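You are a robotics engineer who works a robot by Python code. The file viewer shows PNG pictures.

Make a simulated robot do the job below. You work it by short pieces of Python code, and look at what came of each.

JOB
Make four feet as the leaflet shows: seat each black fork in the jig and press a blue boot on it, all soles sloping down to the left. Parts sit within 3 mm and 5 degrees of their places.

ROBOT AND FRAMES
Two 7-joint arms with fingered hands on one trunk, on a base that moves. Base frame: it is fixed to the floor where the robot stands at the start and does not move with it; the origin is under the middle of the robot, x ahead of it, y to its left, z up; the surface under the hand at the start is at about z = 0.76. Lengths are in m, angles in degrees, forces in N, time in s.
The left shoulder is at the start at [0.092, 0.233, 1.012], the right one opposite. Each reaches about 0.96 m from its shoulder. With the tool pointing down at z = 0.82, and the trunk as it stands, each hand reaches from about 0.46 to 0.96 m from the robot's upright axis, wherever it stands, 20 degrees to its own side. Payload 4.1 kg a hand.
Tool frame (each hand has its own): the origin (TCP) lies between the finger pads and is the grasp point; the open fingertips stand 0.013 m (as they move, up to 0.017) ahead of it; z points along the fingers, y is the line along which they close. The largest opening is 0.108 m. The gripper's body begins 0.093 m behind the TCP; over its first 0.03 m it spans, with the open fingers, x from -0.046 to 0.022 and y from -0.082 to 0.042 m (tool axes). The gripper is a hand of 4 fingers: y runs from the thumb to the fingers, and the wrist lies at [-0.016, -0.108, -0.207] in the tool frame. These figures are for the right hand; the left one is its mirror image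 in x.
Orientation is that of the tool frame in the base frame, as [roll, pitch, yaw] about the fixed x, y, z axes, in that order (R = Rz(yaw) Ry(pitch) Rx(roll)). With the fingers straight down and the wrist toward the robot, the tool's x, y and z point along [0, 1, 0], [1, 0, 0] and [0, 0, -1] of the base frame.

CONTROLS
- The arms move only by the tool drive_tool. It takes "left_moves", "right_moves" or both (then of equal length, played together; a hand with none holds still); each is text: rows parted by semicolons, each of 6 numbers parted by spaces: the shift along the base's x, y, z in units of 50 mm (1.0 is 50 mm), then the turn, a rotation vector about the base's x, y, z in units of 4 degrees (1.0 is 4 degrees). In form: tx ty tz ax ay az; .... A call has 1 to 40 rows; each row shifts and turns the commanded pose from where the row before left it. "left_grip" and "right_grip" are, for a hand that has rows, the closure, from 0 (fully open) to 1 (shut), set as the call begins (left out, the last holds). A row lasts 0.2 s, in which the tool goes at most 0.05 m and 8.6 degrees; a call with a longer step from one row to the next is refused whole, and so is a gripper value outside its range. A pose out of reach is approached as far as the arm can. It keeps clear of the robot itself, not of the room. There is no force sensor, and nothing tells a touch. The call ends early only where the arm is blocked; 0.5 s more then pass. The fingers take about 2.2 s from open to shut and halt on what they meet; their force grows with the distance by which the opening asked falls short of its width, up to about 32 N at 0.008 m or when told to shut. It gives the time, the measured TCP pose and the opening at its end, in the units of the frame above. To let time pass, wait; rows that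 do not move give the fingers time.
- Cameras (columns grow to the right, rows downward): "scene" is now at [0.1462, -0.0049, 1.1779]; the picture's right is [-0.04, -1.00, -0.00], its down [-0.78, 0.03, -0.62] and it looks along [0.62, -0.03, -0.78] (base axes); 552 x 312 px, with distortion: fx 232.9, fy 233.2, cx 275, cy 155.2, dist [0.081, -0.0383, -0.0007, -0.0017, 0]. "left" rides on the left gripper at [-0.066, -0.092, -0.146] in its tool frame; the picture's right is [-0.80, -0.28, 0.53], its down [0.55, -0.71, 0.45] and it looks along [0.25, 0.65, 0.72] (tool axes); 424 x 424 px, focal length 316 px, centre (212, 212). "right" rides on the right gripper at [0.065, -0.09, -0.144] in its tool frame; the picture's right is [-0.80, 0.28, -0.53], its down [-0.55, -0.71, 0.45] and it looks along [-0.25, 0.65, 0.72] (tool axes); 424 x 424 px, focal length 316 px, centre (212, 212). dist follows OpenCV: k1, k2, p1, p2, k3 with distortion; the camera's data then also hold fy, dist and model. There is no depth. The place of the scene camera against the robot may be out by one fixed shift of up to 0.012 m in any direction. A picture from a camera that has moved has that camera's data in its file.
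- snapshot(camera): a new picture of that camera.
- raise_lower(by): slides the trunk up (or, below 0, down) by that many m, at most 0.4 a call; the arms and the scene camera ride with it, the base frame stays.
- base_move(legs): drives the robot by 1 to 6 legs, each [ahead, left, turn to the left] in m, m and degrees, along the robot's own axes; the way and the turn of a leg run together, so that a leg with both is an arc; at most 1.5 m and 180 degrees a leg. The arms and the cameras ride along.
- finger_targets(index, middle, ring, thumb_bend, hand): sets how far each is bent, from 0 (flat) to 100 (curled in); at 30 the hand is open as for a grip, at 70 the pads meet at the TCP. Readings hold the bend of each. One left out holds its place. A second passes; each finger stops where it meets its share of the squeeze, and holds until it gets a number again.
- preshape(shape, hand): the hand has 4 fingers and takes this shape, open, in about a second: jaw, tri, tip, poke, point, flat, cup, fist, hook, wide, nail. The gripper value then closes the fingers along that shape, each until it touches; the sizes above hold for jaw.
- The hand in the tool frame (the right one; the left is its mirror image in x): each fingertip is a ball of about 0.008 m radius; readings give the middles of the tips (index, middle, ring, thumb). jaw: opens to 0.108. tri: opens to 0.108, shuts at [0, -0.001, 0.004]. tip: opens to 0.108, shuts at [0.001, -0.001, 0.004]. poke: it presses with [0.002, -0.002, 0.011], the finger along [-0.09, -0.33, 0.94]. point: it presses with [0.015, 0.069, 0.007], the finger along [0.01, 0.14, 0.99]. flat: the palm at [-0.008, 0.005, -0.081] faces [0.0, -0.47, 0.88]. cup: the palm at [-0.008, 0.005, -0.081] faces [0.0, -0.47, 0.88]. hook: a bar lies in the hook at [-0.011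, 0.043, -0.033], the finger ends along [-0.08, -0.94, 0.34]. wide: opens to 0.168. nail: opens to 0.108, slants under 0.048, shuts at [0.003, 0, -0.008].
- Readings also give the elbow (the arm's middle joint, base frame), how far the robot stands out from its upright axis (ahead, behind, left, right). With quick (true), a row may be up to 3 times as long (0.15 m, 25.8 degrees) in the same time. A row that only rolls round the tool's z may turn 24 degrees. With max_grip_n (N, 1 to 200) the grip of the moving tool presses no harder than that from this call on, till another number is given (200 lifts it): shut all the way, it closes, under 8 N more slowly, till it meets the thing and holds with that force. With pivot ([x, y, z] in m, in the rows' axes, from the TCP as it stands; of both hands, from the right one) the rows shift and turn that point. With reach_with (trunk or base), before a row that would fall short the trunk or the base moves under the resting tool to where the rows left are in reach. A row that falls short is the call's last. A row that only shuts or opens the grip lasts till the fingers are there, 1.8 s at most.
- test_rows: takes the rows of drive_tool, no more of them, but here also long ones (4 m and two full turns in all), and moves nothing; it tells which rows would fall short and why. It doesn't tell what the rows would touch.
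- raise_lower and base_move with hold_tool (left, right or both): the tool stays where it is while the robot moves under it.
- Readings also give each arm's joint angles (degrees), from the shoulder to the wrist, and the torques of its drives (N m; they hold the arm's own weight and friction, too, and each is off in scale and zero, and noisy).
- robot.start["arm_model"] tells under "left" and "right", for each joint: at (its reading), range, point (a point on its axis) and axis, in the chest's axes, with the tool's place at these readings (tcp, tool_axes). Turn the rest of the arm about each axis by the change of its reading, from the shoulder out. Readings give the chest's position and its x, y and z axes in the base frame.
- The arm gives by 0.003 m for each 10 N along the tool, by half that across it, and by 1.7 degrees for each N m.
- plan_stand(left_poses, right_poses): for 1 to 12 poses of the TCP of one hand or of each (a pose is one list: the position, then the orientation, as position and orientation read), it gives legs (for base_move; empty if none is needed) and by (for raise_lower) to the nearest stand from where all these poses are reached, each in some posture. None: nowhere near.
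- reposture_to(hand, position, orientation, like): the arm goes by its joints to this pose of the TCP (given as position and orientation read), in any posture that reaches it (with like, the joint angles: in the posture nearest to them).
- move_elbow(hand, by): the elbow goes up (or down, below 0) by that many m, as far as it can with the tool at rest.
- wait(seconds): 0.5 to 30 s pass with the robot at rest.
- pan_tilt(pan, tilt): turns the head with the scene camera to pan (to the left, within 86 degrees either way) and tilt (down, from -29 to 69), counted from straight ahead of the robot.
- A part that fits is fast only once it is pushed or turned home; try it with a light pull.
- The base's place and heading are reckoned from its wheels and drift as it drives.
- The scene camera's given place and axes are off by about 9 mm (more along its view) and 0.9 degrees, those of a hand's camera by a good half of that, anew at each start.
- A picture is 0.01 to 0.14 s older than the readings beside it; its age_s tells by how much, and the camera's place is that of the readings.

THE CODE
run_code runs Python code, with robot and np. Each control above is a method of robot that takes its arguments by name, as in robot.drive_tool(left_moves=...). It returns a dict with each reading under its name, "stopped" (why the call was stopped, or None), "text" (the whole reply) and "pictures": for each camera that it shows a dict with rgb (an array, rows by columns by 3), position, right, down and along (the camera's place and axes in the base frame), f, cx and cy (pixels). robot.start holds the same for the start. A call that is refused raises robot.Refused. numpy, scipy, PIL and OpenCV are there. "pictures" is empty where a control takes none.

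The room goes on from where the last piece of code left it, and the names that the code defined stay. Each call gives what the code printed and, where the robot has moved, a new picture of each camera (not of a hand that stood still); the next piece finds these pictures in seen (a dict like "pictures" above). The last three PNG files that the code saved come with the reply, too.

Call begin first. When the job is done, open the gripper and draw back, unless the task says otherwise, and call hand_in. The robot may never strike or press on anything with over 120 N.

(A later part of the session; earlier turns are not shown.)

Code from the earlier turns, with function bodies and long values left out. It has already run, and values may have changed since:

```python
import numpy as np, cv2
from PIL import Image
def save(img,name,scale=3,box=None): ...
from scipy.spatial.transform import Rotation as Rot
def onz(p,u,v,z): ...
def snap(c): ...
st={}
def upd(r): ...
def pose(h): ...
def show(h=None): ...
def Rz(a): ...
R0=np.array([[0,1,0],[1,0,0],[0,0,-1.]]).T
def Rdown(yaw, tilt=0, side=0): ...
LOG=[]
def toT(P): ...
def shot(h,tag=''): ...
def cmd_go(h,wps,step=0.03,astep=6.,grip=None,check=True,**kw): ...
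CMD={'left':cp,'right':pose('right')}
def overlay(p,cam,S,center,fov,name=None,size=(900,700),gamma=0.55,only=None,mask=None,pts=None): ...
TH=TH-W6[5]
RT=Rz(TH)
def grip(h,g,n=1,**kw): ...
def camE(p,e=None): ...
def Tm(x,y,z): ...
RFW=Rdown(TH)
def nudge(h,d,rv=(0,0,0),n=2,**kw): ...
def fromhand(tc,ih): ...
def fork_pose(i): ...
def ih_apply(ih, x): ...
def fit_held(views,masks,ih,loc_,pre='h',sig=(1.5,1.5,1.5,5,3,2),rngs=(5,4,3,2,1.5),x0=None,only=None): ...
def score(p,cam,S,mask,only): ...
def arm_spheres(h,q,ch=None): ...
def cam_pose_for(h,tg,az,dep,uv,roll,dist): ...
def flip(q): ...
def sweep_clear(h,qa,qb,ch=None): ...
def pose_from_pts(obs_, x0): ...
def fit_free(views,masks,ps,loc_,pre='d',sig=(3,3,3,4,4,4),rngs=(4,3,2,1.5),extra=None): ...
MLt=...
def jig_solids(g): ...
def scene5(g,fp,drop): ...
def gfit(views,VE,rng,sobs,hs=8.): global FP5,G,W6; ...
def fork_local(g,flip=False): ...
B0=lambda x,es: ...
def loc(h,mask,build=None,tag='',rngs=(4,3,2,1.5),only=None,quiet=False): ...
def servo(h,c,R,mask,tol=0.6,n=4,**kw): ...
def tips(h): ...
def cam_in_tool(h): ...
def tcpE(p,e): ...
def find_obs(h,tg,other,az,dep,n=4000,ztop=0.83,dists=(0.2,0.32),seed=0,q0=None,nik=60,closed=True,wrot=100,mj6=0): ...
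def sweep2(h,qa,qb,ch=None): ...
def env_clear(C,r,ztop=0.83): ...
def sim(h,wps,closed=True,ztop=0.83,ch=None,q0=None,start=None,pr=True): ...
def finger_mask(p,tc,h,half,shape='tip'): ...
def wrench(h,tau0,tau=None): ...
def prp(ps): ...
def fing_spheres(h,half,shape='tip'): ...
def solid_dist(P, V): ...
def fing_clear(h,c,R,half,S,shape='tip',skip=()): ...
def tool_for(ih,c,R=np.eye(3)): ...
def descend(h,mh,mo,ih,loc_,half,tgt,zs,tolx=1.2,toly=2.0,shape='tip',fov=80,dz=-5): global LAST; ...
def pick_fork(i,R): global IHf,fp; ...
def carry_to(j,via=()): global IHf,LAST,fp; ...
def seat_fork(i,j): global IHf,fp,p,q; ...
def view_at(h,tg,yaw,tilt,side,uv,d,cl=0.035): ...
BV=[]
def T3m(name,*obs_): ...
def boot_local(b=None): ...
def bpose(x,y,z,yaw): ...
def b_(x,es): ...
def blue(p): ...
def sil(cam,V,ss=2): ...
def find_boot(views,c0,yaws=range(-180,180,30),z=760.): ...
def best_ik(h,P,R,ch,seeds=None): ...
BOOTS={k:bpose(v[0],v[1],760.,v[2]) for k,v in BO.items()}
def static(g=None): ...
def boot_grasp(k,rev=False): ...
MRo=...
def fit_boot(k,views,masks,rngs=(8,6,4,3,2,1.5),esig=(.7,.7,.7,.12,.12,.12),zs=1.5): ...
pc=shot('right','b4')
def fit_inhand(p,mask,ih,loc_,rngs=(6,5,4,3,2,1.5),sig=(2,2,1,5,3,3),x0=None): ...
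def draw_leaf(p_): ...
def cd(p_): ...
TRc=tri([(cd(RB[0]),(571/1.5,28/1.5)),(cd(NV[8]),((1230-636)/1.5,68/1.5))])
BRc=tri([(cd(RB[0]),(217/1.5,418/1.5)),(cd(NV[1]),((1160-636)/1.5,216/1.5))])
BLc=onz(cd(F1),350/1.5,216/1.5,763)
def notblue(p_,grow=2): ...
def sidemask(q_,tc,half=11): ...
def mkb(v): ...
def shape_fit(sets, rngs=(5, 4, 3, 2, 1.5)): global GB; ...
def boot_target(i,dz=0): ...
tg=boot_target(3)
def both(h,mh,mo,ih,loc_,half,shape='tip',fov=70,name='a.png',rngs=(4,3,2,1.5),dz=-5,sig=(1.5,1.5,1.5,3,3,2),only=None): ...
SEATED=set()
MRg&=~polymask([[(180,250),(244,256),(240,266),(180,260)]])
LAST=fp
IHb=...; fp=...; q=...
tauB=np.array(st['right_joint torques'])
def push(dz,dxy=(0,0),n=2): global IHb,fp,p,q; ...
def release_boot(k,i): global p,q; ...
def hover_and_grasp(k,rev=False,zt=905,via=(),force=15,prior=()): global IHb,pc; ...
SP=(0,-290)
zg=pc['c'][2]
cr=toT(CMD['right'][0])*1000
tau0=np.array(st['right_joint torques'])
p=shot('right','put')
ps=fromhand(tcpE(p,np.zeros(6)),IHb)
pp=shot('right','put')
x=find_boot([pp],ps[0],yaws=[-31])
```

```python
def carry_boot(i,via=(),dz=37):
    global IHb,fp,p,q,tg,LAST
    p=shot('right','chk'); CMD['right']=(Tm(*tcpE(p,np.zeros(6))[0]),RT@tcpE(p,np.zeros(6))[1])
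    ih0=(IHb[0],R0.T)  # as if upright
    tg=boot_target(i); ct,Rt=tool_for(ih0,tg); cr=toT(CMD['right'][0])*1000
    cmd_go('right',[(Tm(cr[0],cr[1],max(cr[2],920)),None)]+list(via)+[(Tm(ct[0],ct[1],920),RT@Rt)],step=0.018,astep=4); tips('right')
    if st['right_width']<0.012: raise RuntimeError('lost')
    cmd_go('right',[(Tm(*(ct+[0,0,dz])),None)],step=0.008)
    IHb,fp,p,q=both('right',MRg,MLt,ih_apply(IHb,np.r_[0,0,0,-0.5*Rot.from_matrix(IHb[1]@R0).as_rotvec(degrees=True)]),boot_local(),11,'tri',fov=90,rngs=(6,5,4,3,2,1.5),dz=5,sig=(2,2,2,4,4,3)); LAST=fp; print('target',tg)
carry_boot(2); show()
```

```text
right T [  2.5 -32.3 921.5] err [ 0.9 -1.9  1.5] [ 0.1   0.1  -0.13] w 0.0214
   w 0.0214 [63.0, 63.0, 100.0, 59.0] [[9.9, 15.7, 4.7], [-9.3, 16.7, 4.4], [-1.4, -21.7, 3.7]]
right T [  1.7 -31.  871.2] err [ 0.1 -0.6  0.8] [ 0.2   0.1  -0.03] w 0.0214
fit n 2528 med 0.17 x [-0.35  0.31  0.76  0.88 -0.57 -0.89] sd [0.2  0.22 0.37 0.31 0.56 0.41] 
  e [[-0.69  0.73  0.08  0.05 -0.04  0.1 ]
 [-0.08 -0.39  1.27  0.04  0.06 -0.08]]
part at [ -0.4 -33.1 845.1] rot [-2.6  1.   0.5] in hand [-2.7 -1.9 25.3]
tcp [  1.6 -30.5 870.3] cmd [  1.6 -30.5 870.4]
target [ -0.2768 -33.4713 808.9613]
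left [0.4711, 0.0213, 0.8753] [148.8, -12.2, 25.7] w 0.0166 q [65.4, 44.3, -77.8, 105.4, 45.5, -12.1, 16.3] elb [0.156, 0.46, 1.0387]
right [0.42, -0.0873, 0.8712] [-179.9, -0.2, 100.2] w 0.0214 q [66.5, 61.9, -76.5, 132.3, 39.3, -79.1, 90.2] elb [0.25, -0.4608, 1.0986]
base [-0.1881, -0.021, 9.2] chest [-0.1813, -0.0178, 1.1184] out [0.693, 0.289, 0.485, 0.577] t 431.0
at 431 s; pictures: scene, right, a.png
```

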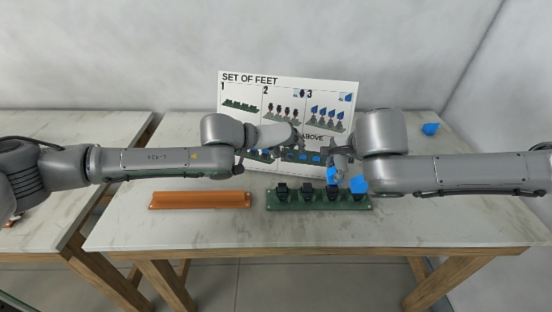

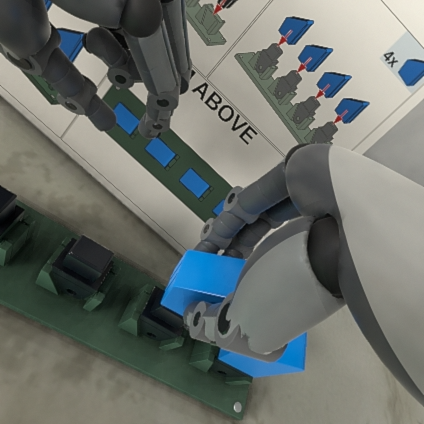

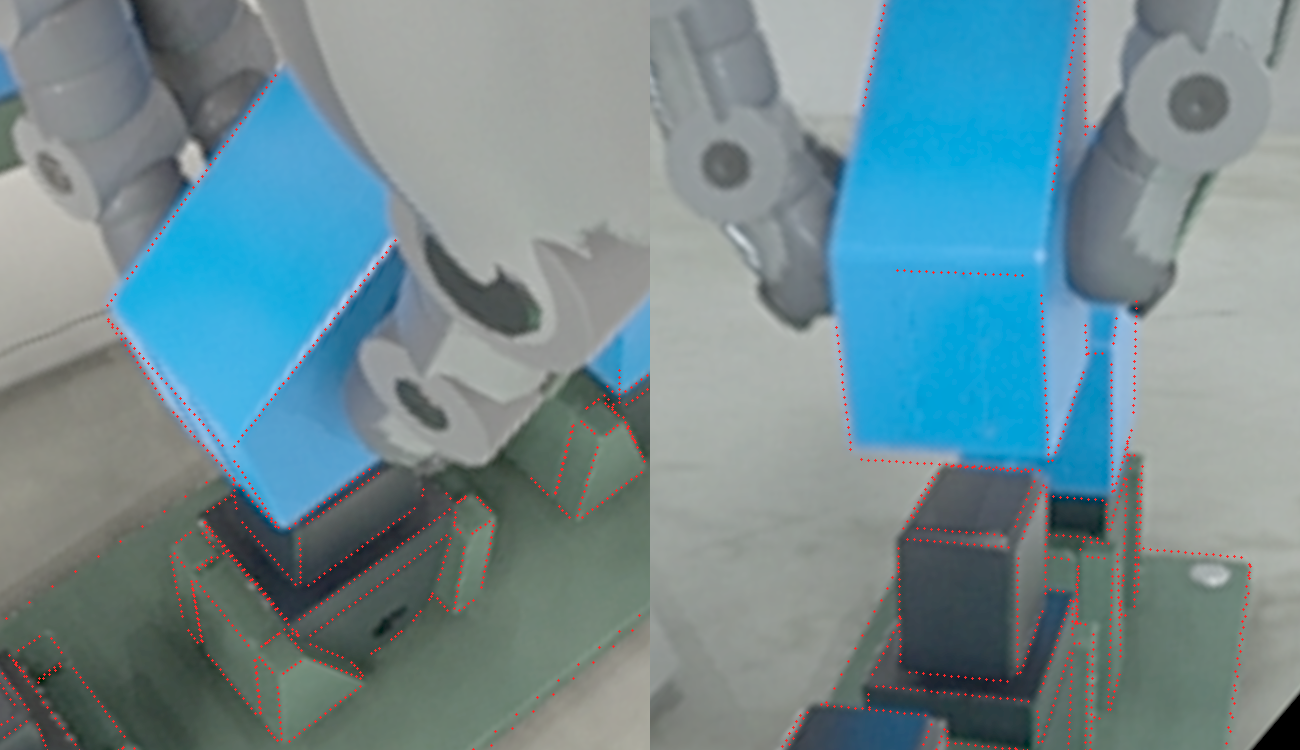

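```python
def refit(p,q,ih,starts,fov=90,dz=5):
    m2=MLt|finger_mask(q,tcpE(p,np.zeros(6)),'right',11,'tri'); best=None
    for s in starts:
        ih2,fp_,S=fit_held([p,q],[MRg,m2],ih_apply(ih,np.array(s,float)),boot_local(),rngs=(4,3,2,1.5),sig=(2,2,2,4,4,3),only=lambda k:k[0]!='b' or k in SEATED)
        H={'hboot':S['hboot']}; sc=score(p,camE(p,p['e']),H,MRg,None)+score(q,camE(q,q['e']),H,m2,None); print('   score',round(sc,2))
        if best is None or sc>best[0]: best=(sc,ih2,fp_,S,p['e'],q['e'])
    _,ih2,fp_,S,p['e'],q['e']=best
    a=overlay(p,camE(p,p['e']),S,fp_[0]+[0,0,dz],fov,size=(650,750),mask=MRg)['rgb']; b=overlay(q,camE(q,q['e']),S,fp_[0]+[0,0,dz],fov,size=(650,750),mask=m2)['rgb']
    Image.fromarray(np.hstack([a,b])).save('a.png'); prp(fp_); return ih2,fp_
IHb,fp=refit(p,q,IHb,[(1,-1,-2,0,0,0),(0.5,-0.5,-1,0,-2,0),(1,-1,-2,0,2,0)]); LAST=fp
```

```text
fit n 2541 med 0.17 x [-0.96  0.71  1.15 -0.05  0.58  0.01] sd [0.21 0.24 0.43 0.32 0.55 0.41] 
  e [[-0.61  0.73  0.16  0.04  0.02  0.11]
 [-0.13 -0.45  1.29  0.05  0.   -0.09]]
part at [ -0.6 -32.8 846. ] rot [-2.   1.   0.5] in hand [-2.4 -2.2 24.4]
   score 14.07
fit n 2527 med 0.17 x [-0.46  0.5   1.01 -0.01  1.95  0.03] sd [0.2  0.22 0.37 0.31 0.56 0.41] 
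  e [[-0.68  0.72  0.08  0.05 -0.04  0.1 ]
 [-0.08 -0.4   1.26  0.04  0.05 -0.08]]
part at [ -0.4 -33.1 845.1] rot [-2.7  1.   0.4] in hand [-2.7 -1.9 25.2]
   score 14.01
fit n 2540 med 0.17 x [-1.17  0.93  1.65  0.06 -1.34 -0.05] sd [0.2  0.23 0.39 0.31 0.55 0.41] 
  e [[-0.65  0.73  0.06  0.05 -0.03  0.1 ]
 [-0.1  -0.4   1.28  0.04  0.04 -0.08]]
part at [ -0.5 -32.9 845.4] rot [-1.9  1.1  0.5] in hand [-2.5 -2.  25. ]
   score 14.18
pose [ -0.5 -32.9 845.4] [-1.9  1.1  0.5]
at 431 s; pictures: a.png
```

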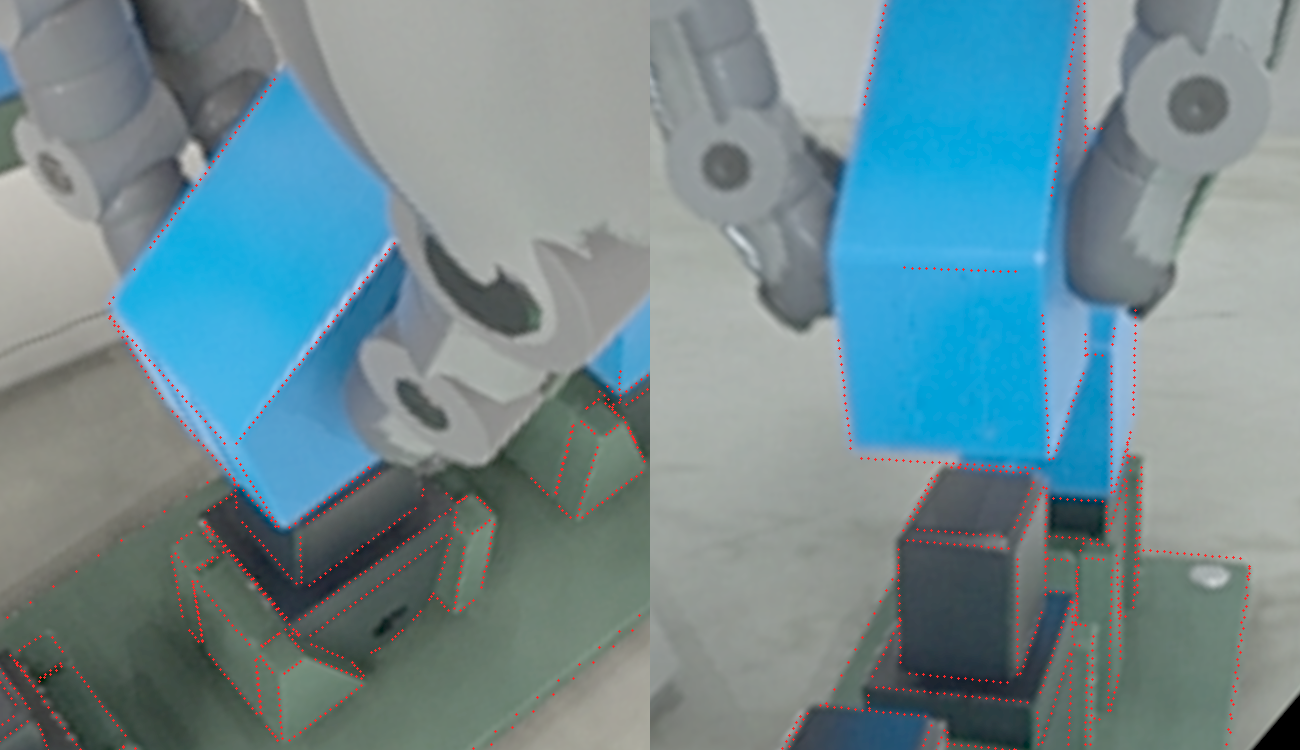

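```python
def refit(p,q,ih,starts,fov=90,dz=5,rngs=(2,1.5,1.2,1.2)):
    m2=MLt|finger_mask(q,tcpE(p,np.zeros(6)),'right',11,'tri'); best=None
    for s in starts:
        ih2,fp_,S=fit_held([p,q],[MRg,m2],ih_apply(ih,np.array(s,float)),boot_local(),rngs=rngs,sig=(2,2,2,4,4,3),only=lambda k:k[0]!='b' or k in SEATED)
        H={'hboot':S['hboot']}; sc=score(p,camE(p,p['e']),H,MRg,None)+score(q,camE(q,q['e']),H,m2,None); print('   score',round(sc,2))
        if best is None or sc>best[0]: best=(sc,ih2,fp_,S,p['e'],q['e'])
    _,ih2,fp_,S,p['e'],q['e']=best
    a=overlay(p,camE(p,p['e']),S,fp_[0]+[0,0,dz],fov,size=(650,750),mask=MRg)['rgb']; b=overlay(q,camE(q,q['e']),S,fp_[0]+[0,0,dz],fov,size=(650,750),mask=m2)['rgb']
    Image.fromarray(np.hstack([a,b])).save('a.png'); prp(fp_); return ih2,fp_
IHb,fp=refit(p,q,IHb,[(0.5,-0.6,-1.6,0,0,0),(0.8,-0.8,-2.4,0,0,0),(0,0,-1.5,0,-1.5,0)]); LAST=fp
```

```text
fit n 2466 med 0.16 x [-0.3   0.21  0.57 -0.23 -0.12  0.05] sd [0.22 0.25 0.43 0.33 0.57 0.43] 
  e [[-0.56  0.77  0.19  0.03  0.04  0.11]
 [-0.12 -0.55  1.22  0.05 -0.03 -0.1 ]]
part at [ -0.7 -32.7 846.5] rot [-2.1  0.9  0.5] in hand [-2.4 -2.3 23.9]
   score 13.75
fit n 2469 med 0.16 x [-0.57  0.37  1.29 -0.24 -0.13  0.07] sd [0.21 0.24 0.43 0.33 0.57 0.43] 
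  e [[-0.54  0.77  0.16  0.02  0.05  0.11]
 [-0.13 -0.54  1.24  0.05 -0.03 -0.1 ]]
part at [ -0.7 -32.7 846.6] rot [-2.1  0.9  0.5] in hand [-2.3 -2.3 23.9]
   score 13.73
fit n 2465 med 0.16 x [ 0.23 -0.37  0.5  -0.23  1.36  0.05] sd [0.22 0.25 0.43 0.33 0.57 0.43] 
  e [[-0.56  0.76  0.21  0.03  0.04  0.11]
 [-0.12 -0.55  1.21  0.05 -0.03 -0.1 ]]
part at [ -0.7 -32.7 846.5] rot [-2.1  0.9  0.5] in hand [-2.4 -2.3 24. ]
   score 13.75
pose [ -0.7 -32.7 846.5] [-2.1  0.9  0.5]
at 431 s; pictures: a.png
```

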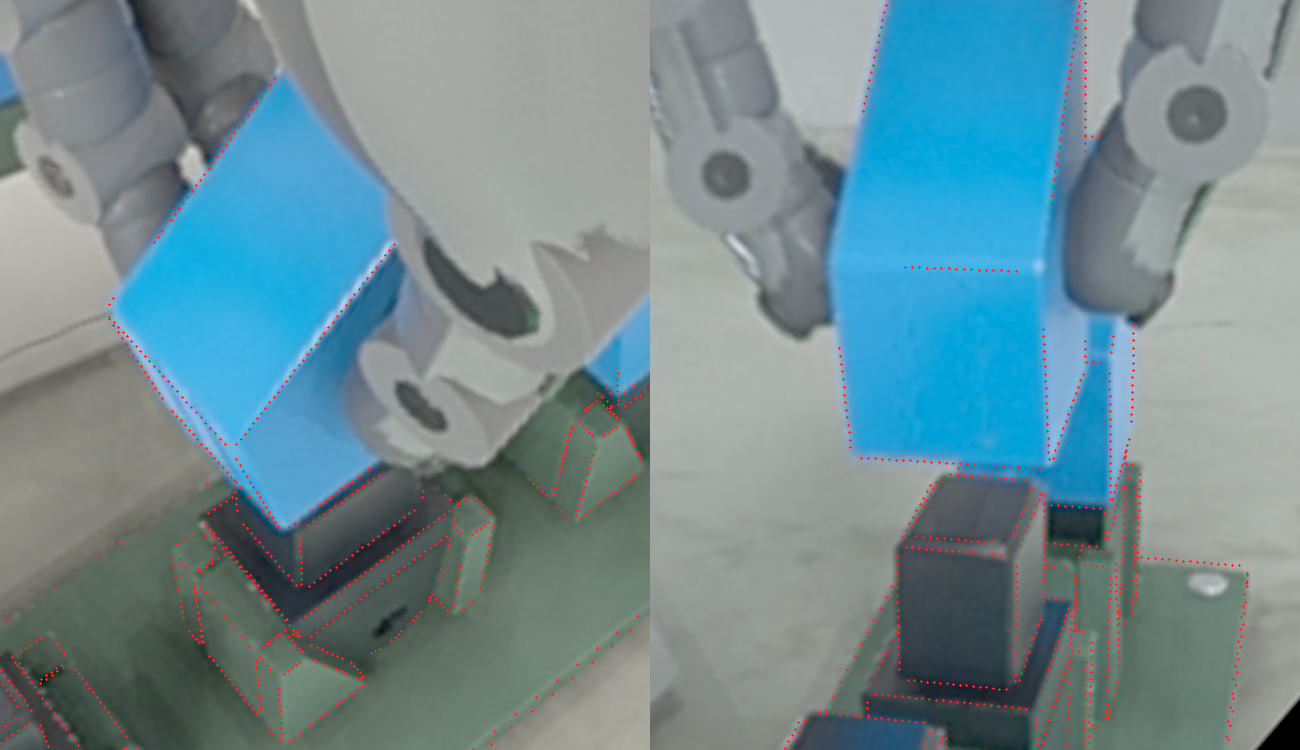

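```python
def level():
    global IHb,fp,p,q,LAST
    rv=np.array([-0.4,0.3,0.3])-Rot.from_matrix(fp[1]).as_rotvec(degrees=True); arm=fp[0]-p['c']
    sh=-np.cross(np.radians(rv),arm); d=np.r_[(tg[:2]-fp[0][:2])*0.8,838-fp[0][2]]
    nudge('right',d+sh,rv,n=3)
    IHb,fp,p,q=both('right',MRg,MLt,IHb,boot_local(),11,'tri',fov=90,rngs=(2,1.5,1.2),dz=5); LAST=fp
p['c'],p['R']=tcpE(p,p['e']); level()
IHb,fp,p,q=descend('right',MRg,MLt,IHb,boot_local(),11,tg[:2],[833,829,824,818,812],tolx=1.5,toly=1.6,shape='tri',fov=90,dz=5); tips('right')
```

```text
fit n 2434 med 0.17 x [-0.08  0.08  0.29  0.31  0.61  0.27] sd [0.21 0.23 0.39 0.32 0.56 0.41] 
  e [[ 0.05  0.61  1.04  0.07 -0.    0.04]
 [-0.16 -0.62  1.17  0.04 -0.06 -0.1 ]]
part at [ -0.4 -33.2 838.6] rot [0.2 0.5 0. ] in hand [-2.2 -2.4 24.2]
tcp [  1.7 -31.8 862.9] cmd [  1.7 -31.8 862. ]
fit n 2475 med 0.17 x [ 0.01 -0.06  0.05 -0.38  1.58 -0.42] sd [0.21 0.22 0.37 0.32 0.55 0.41] 
  e [[-0.03  0.88  0.8   0.09  0.02  0.04]
 [-0.06 -0.7   1.19  0.07 -0.03 -0.11]]
part at [ -0.2 -32.3 832.9] rot [ 1.8 -0.   0.4] in hand [-1.5 -2.3 24.3]
tcp [  1.8 -31.7 857.3] cmd [  1.8 -32.  856.4]
  F [-0.3 -0.3  0.4]
fit n 2437 med 0.17 x [-0.08  0.03 -0.    0.1   0.05  0.29] sd [0.21 0.21 0.37 0.32 0.55 0.41] 
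  e [[-0.14  0.14  1.39  0.05  0.03  0.05]
 [-0.06 -0.58  1.24  0.03 -0.01 -0.08]]
part at [ -0.6 -32.9 828.2] rot [1.8 0.2 0.2] in hand [-1.6 -2.3 24.3]
tcp [  1.5 -32.2 852.6] cmd [  1.8 -32.8 852.4]
  F [-0.6  0.   0.1]
fit n 2439 med 0.19 x [ 0.1  -0.23 -0.46 -0.26 -0.59  0.33] sd [0.2  0.2  0.34 0.31 0.51 0.4 ] 
  e [[-0.43 -0.04 -0.32 -0.04  0.04 -0.01]
 [ 0.01 -0.62  1.13  0.1  -0.   -0.08]]
part at [ -1.6 -33.7 824.5] rot [ 1.2 -0.1 -0.3] in hand [-1.7 -2.4 23.9]
tcp [  0.6 -32.7 848.5] cmd [  2.  -33.1 848.2]
  F [-1.6 -0.7  1.4]
fit n 2339 med 0.17 x [-0.02  0.04  0.09  0.09 -0.32  0.04] sd [0.21 0.21 0.37 0.33 0.55 0.41] 
  e [[ 0.09  0.37  0.52  0.02  0.04  0.07]
 [-0.03 -0.7   1.14  0.06 -0.04 -0.12]]
part at [  0.1 -35.  817.7] rot [ 1.  -0.  -0.3] in hand [-1.8 -2.4 23.9]
tcp [  2.3 -34.  841.7] cmd [  2.9 -33.  841.7]
  F [-1.6 -0.6  1.3]
fit n 2283 med 0.18 x [-0.07  0.04 -0.01 -0.06 -0.31 -0.14] sd [0.2  0.21 0.37 0.32 0.53 0.4 ] 
  e [[ 0.3   0.49  0.46  0.06 -0.05  0.02]
 [-0.02 -0.66  1.19  0.1  -0.04 -0.11]]
part at [  0.3 -32.4 811.7] rot [ 0.6 -0.2 -0.1] in hand [-2.1 -2.3 23.9]
tcp [  2.4 -31.2 835.7] cmd [  2.6 -31.9 835.9]
  F [-1.9 -0.3  1.4]
   w 0.022 [64.0, 64.0, 100.0, 59.0] [[9.7, 15.8, 3.8], [-9.2, 15.8, 3.3], [-1.3, -21.8, 3.0]]
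at 437 s; pictures: scene, right, a.png
```

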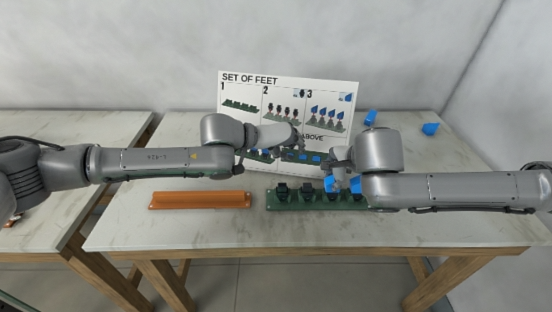

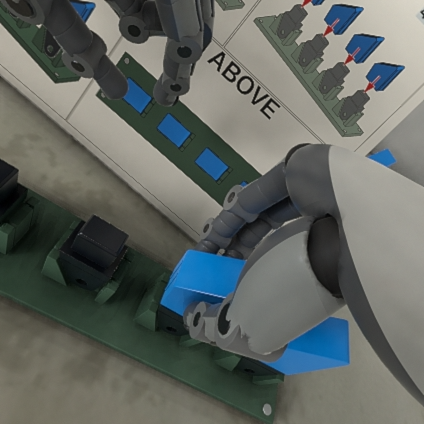

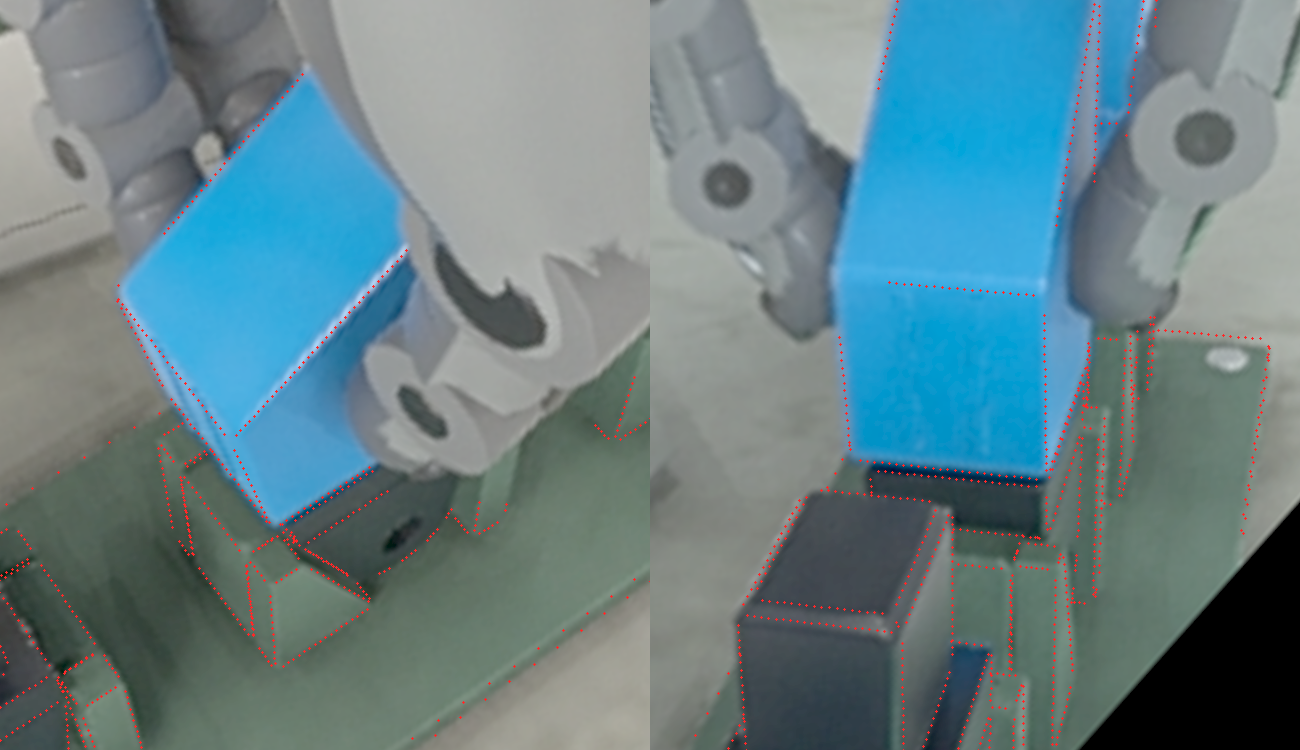

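```python
def press_and_pull():
    global tauB
    tauB=np.array(st['right_joint torques'])
    grip('right',1.0,max_grip_n=24); tips('right')
    tot=fp[0][2]-809.0; F=push(tot,dxy=(tg[:2]-fp[0][:2])*0.6,n=3); over=0
    for k in range(5):
        F=push(3); over+=3
        if F[2]<-17: break
    a=overlay(q,camE(q,q['e']),None,[0,tg[1],808],70,size=(450,600))['rgb']
    push(-(over-1),n=4); push(-5,n=3)
    b=overlay(q,camE(q,q['e']),None,[0,tg[1],808],70,size=(450,600))['rgb']; c=overlay(p,camE(p,p['e']),None,[0,tg[1],808],70,size=(450,600))['rgb']
    Image.fromarray(np.hstack([a,b,c])).save('b.png')
press_and_pull()
```

```text
w 0.0188 [64.0, 64.0, 100.0, 59.0] [[10.4, 16.7, 5.3], [-9.3, 15.8, 4.1], [-2.0, -21.1, 2.7]]
fit n 2266 med 0.17 x [ 0.2  -0.05  0.17  0.56 -0.93 -0.52] sd [0.2  0.2  0.36 0.32 0.52 0.39] 
  e [[ 0.28 -0.62 -0.72  0.02 -0.01 -0.01]
 [-0.09 -0.59  1.15  0.03 -0.01 -0.1 ]]
part at [ -0.5 -33.5 810. ] rot [-0.3  0.5  0.4] in hand [-2.3 -2.6 24. ]
tcp [  1.9 -32.1 834.1] cmd [  2.3 -32.5 833.2]
  F [-0.3 -0.4 -1. ] w 0.0188
fit n 2258 med 0.17 x [-0.02 -0.14 -0.3  -0.12 -0.41 -0.01] sd [0.2  0.2  0.36 0.32 0.53 0.4 ] 
  e [[-0.64 -0.   -0.98  0.05  0.01  0.05]
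 [-0.05 -0.55  1.19  0.04 -0.02 -0.1 ]]
part at [ -0.4 -33.4 809.6] rot [-0.8  0.2  0.4] in hand [-2.5 -2.7 23.7]
tcp [  2.1 -31.7 833.4] cmd [  2.3 -32.5 830.2]
  F [ 0.2 -0.8 -6. ] w 0.0188
fit n 2197 med 0.19 x [-0.13  0.03 -0.    0.07 -0.29  0.09] sd [0.2  0.2  0.36 0.33 0.53 0.42] 
  e [[-0.18 -0.16 -0.26  0.04 -0.08 -0.01]
 [ 0.12 -0.14  1.36 -0.05  0.03 -0.15]]
part at [ -0.1 -33.3 808.8] rot [-1.1  0.1  0.3] in hand [-2.7 -2.7 23.7]
tcp [  2.3 -31.4 832.6] cmd [  2.3 -32.5 827.2]
  F [  1.2   0.1 -11.9] w 0.0193
fit n 2211 med 0.18 x [-0.07  0.07 -0.21 -0.12 -0.51  0.13] sd [0.21 0.2  0.36 0.33 0.55 0.41] 
  e [[-0.81 -0.29 -0.57  0.03 -0.06  0.01]
 [ 0.16 -0.37  1.25 -0.03  0.02 -0.16]]
part at [  0.  -33.4 808.6] rot [-1.5 -0.1  0.2] in hand [-3.  -2.6 23.5]
tcp [  2.2 -31.2 832.2] cmd [  2.3 -32.5 824.2]
  F [  0.6   0.9 -18.3] w 0.0199
fit n 2258 med 0.17 x [ 0.01 -0.1  -0.13 -0.29  0.97  0.48] sd [0.2  0.2  0.36 0.32 0.53 0.4 ] 
  e [[-0.1   0.08 -0.27  0.06 -0.04  0.  ]
 [ 0.9  -0.21  1.28 -0.01 -0.06  0.02]]
part at [ -0.2 -33.5 809.8] rot [-0.6 -0.2 -0.3] in hand [-2.5 -2.6 23.4]
tcp [  2.  -31.7 833.3] cmd [  2.3 -32.5 832.2]
  F [-2.2 -1.1 -3.9] w 0.0192
fit n 2321 med 0.17 x [-0.05  0.14  0.55  0.18  0.29  0.02] sd [0.2  0.2  0.35 0.32 0.54 0.41] 
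  e [[-0.49  0.37 -0.72  0.05 -0.03  0.02]
 [ 0.96 -0.4   1.15  0.03 -0.09  0.05]]
part at [ -0.7 -34.1 812.9] rot [-0.2  0.1 -0.3] in hand [-2.5 -2.5 24. ]
tcp [  1.6 -32.5 836.9] cmd [  2.3 -32.5 837.2]
  F [-0.1 -0.2  0.2] w 0.0187
at 444 s; pictures: scene, right, a.png, b.png
```

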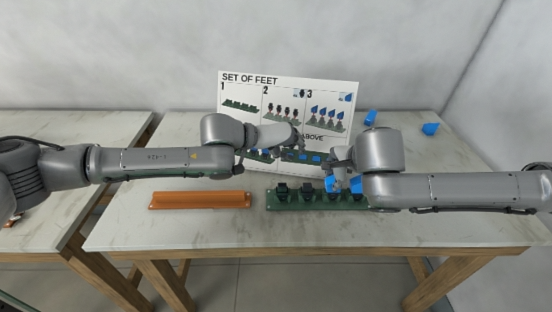

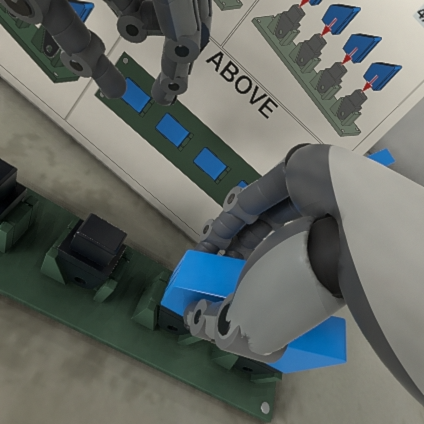

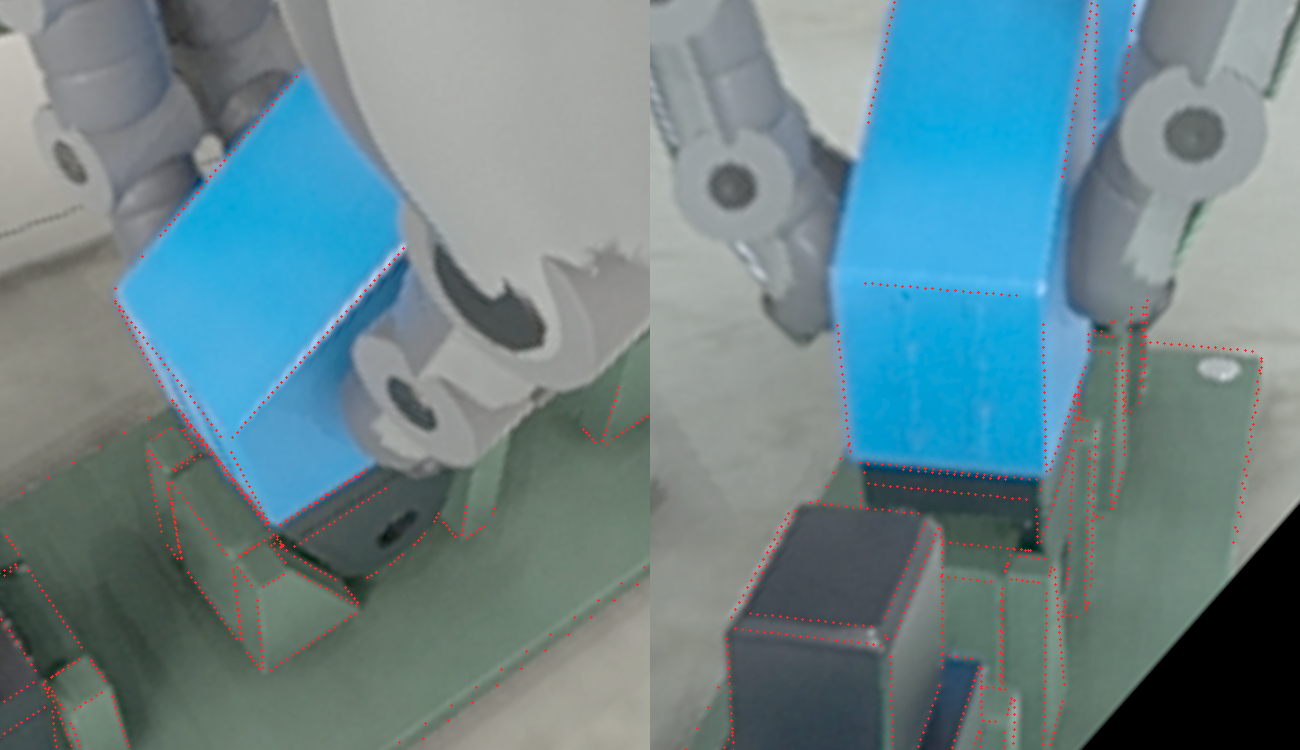

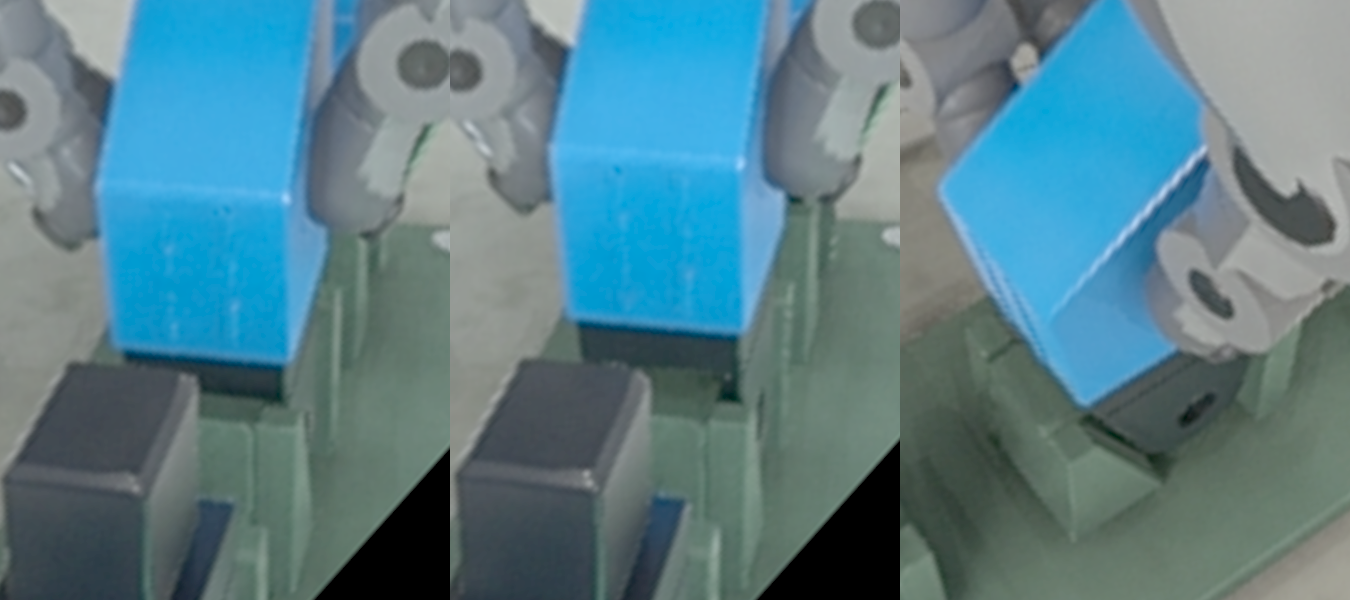

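```python
F=push(4,dxy=(0.3,0.2),n=2); F=push(3.5)
release_boot('b3',2)
```

```text
fit n 2258 med 0.17 x [-0.11 -0.16 -0.21  0.05 -0.6   0.4 ] sd [0.21 0.2  0.36 0.32 0.54 0.4 ] 
  e [[ 0.41 -0.91 -1.09 -0.01 -0.09  0.04]
 [ 0.97 -0.25  1.23  0.   -0.06  0.03]]
part at [ -0.6 -33.4 810. ] rot [-0.9  0.1 -0.7] in hand [-2.8 -2.7 23.7]
tcp [  1.8 -31.4 833.9] cmd [  2.6 -32.3 833.2]
  F [ 0.5 -0.1 -1.6] w 0.0186
fit n 2279 med 0.17 x [ 0.07 -0.07 -0.44 -0.17 -0.11 -0.17] sd [0.2  0.21 0.37 0.32 0.54 0.42] 
  e [[-1.59  0.12 -0.48  0.05  0.03  0.03]
 [ 0.89 -0.34  1.14  0.01 -0.05  0.04]]
part at [ -0.4 -33.3 809.5] rot [-0.9 -0.  -0.6] in hand [-2.8 -2.7 23.3]
tcp [  2.  -31.3 832.9] cmd [  2.6 -32.3 829.7]
  F [-0.  -0.6 -6.4] w 0.019
   w 0.0479 [52.0, 53.0, 96.0, 52.0] [[8.4, 32.2, 4.3], [-8.8, 31.4, 4.1], [-2.3, -33.1, 3.4]]
fit n 2405 med 0.15 x [-0.04 -0.08  0.42  0.1   0.25  0.29] sd [0.17 0.27 0.29 0.46 0.28 0.32] 
  e [[-0.16 -0.11 -0.97  0.05 -0.    0.05]
 [ 1.03 -0.32  1.14  0.03  0.    0.05]]
pose [ -0.5 -33.4 809.9] [-0.8  0.2 -0.3]
at 450 s; pictures: scene, right, a.png
```

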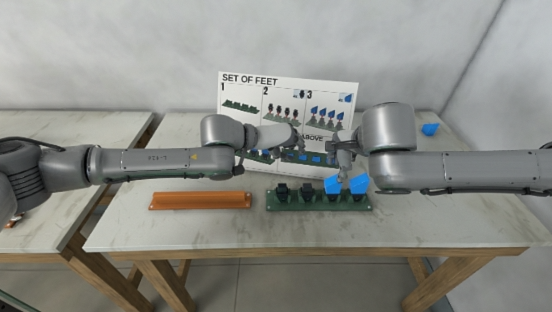

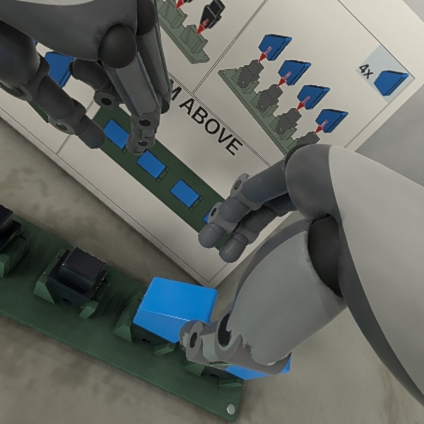

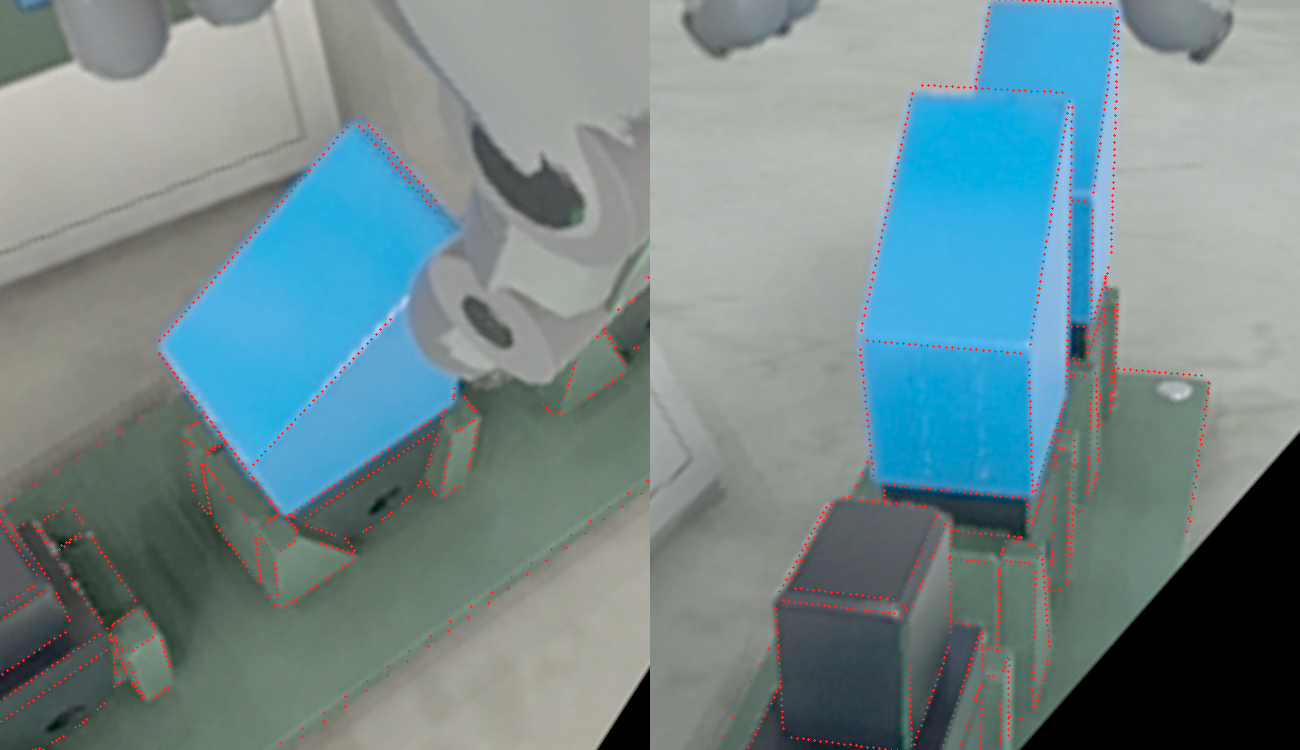

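```python
cr=toT(CMD['right'][0])*1000; cl=toT(CMD['left'][0])*1000
cmd_go('right',[(Tm(cr[0],cr[1],925),None),(Tm(-60,-290,940),RFW)],step=0.025)
wl=[(Tm(cl[0]-20,cl[1]+60,930),None),(Tm(0,280,950),Rdown(TH-55)),(Tm(-80,440,960),Rdown(TH-10))]
sim('left',wl,ztop=0.866); cmd_go('left',wl,step=0.025); show()
```

```text
right T [ -57.3 -293.4  942.3] err [ 2.7 -3.4  2.3] [ 0.2  -0.2  -0.03] w 0.0487
  seg hand clr 0.033 arm clr 0.093 err 0.0000 j6 -9..-8 [ 71.  56. -82. 114.  51.  -8.  17.]
  seg hand clr 0.044 arm clr 0.145 err 0.0000 j6 -39..-15 [ 88.  73. -89. 127.  79. -39.  26.]
  seg hand clr 0.071 arm clr 0.234 err 0.0144 j6 -48..-36 [ 127.   93. -145.  142.   48.  -39.   79.]
Traceback (most recent call last):
  File "code117", line 5, in <module>
    sim('left',wl,ztop=0.866); cmd_go('left',wl,step=0.025); show()
                               ~~~~~~^^^^^^^^^^^^^^^^^^^^^^
  File "code17", line 6, in cmd_go
    if 'every row' not in t: raise RuntimeError(t)
                             ^^^^^^^^^^^^^^^^^^^^^
RuntimeError: left hand would fall short: row 19 (row 19: joint 3, 4 at its end (1 is at the shoulder); short by 0.013 m and 3.0 degrees; another posture of the arm reaches the last pose; with reach_with the robot looks for a place from which the rows are in reach)
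left fingertips at the last pose, as now bent (base frame): [[0.27, 0.359, 0.956], [0.251, 0.369, 1.01], [0.247, 0.387, 1.019], [0.238, 0.36, 0.957]]
at 453 s; pictures: scene, right
```

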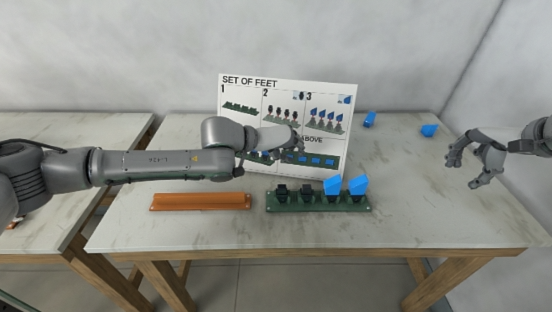

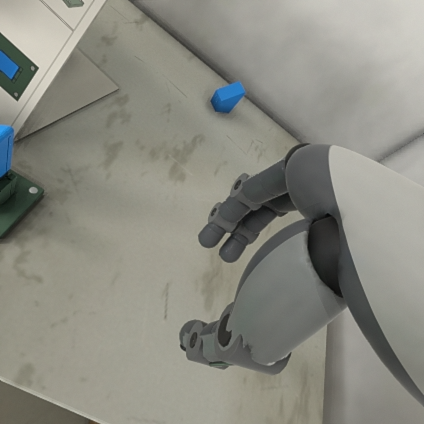

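```python
def base_go(legs):
    b0=np.array(st['robot x, y, heading']); upd(robot.base_move(legs=legs)); show()
    b1=np.array(st['robot x, y, heading']); dR=Rz(b1[2]-b0[2])
    for h in CMD: CMD[h]=(dR@(CMD[h][0]-[b0[0],b0[1],0])+[b1[0],b1[1],0],dR@CMD[h][1]); print(h,np.round((pose(h)[0]-CMD[h][0])*1000,1))
    print('base T',toT([b1[0],b1[1],0]))
base_go([[0.17,0,0]])
```

```text
left [0.6368, 0.0485, 0.8756] [149.0, -12.2, 25.6] w 0.0171 q [64.7, 43.9, -77.9, 104.8, 45.2, -11.7, 15.9] elb [0.3219, 0.4857, 1.0386]
right [0.5713, -0.329, 0.9423] [179.7, -0.2, 100.2] w 0.0487 q [53.9, 105.3, -67.3, 134.4, 56.9, -45.4, 62.6] elb [0.2028, -0.5706, 1.2327]
base [-0.0194, 0.0076, 9.0] chest [-0.0184, 0.0068, 1.1254] out [0.693, 0.289, 0.484, 0.689] t 461.1
left [-5.3 -0.3  1.5]
right [-1.6 -2.4  2.3]
base T [-0.4139  0.1404  0.    ]
at 461 s; pictures: scene, right, left
```

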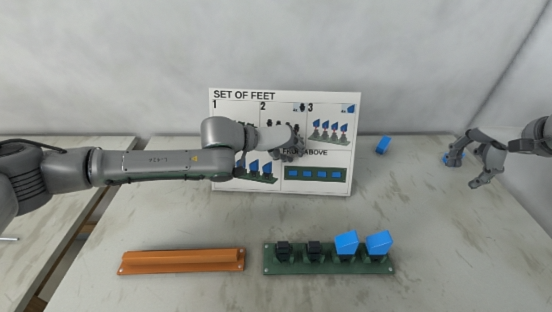

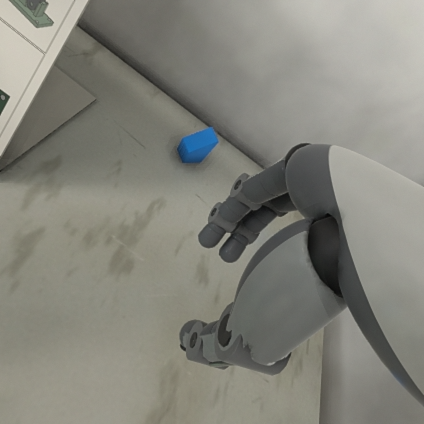

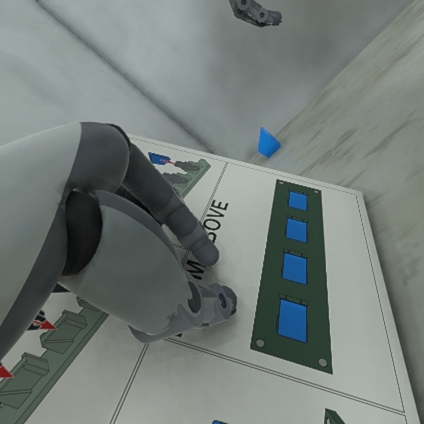

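```python
LEAF0=dict(BR=BRc.copy(),BL=BLc.copy(),TR=TRc.copy())
print(toT(pose('left')[0])*1000,st['left_joint torques'])
CMD['left']=(CMD['left'][0],CMD['left'][1]); cl=toT(CMD['left'][0])*1000
cmd_go('left',[(Tm(cl[0]-70,cl[1]+5,cl[2]+25),None)],step=0.012); show('left')
sc=snap('scene'); save(sc['rgb'],'a.png',2.5)
```

```text
[239.1314  64.1027 875.6   ] [17.62, 6.81, 6.77, 3.03, -1.28, 0.71, 0.6]
left T [170.4  68.6 900.9] err [-4.   0.1  1.8] [-0.05  0.01  0.57] w 0.0164
left [0.5684, 0.0407, 0.9009] [148.8, -12.2, 25.7] w 0.0164 q [57.0, 46.4, -70.0, 119.2, 35.6, -23.4, 22.0] elb [0.2854, 0.5087, 1.0096]
base [-0.0196, 0.0076, 9.0] chest [-0.0188, 0.0069, 1.1254] out [0.623, 0.289, 0.508, 0.689] t 462.9
at 463 s; pictures: scene, left, a.png
```

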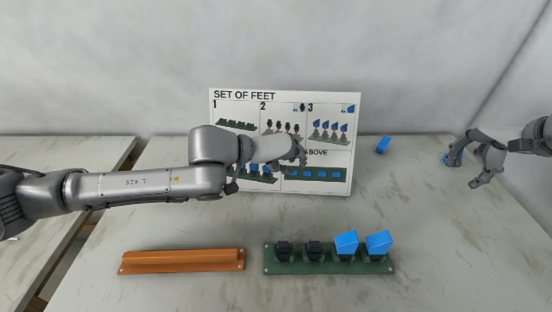

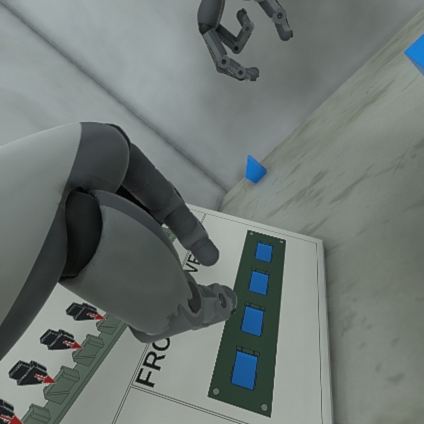

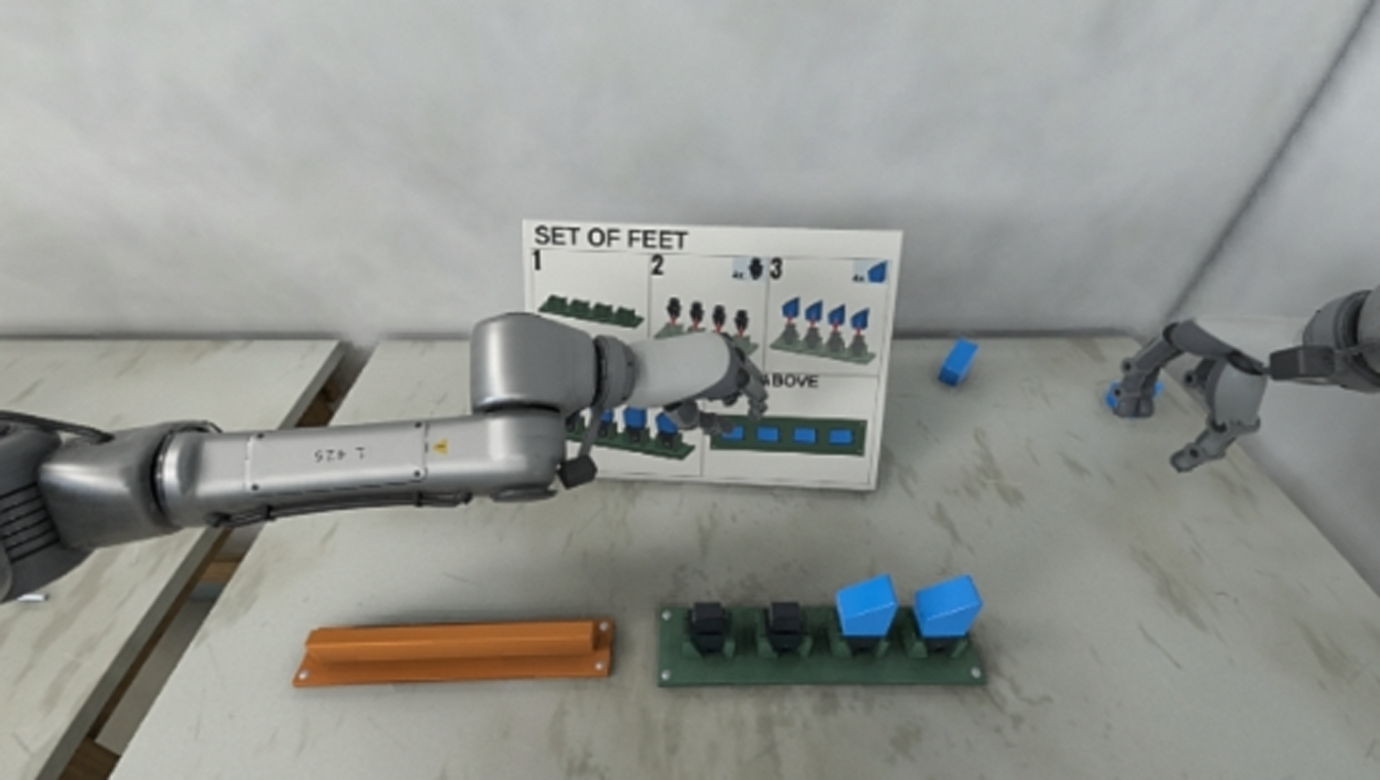

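```python
for n,uv,z in(('BR',(876/2.5,490/2.5),0.766),('jFL',(666/2.5,676/2.5),0.768),('jFR',(978/2.5,674/2.5),0.768),('bottom mid',(702/2.5,483/2.5),0.766),('TR',(903/2.5,231/2.5),1.025),('TL',(523/2.5,220/2.5),1.025)):
    print(n,np.round(toT(onz(sc,uv[0]-.3,uv[1]-.3,z))*1000))
print(LEAF0)
PB=[p_ for p_ in LOG if p_['tag']=='b3' and p_['hand']=='right']
save(PB[0]['rgb'],'a.png',2.4); save(PB[4]['rgb'],'b.png',2.4)
```

```text
BR [172. -96. 766.]
jFL [-36. 153. 768.]
jFR [ -38. -131.  768.]
bottom mid [186. 111. 766.]
TR [ 317. -106. 1025.]
TL [ 353.  307. 1025.]
{'BR': array([ 65.5438, -88.0883, 766.3681]), 'BL': array([147.0781, 325.5796, 763.    ]), 'TR': array([ 215.8353, -115.6986, 1025.1297])}
at 463 s; pictures: a.png, b.png
```

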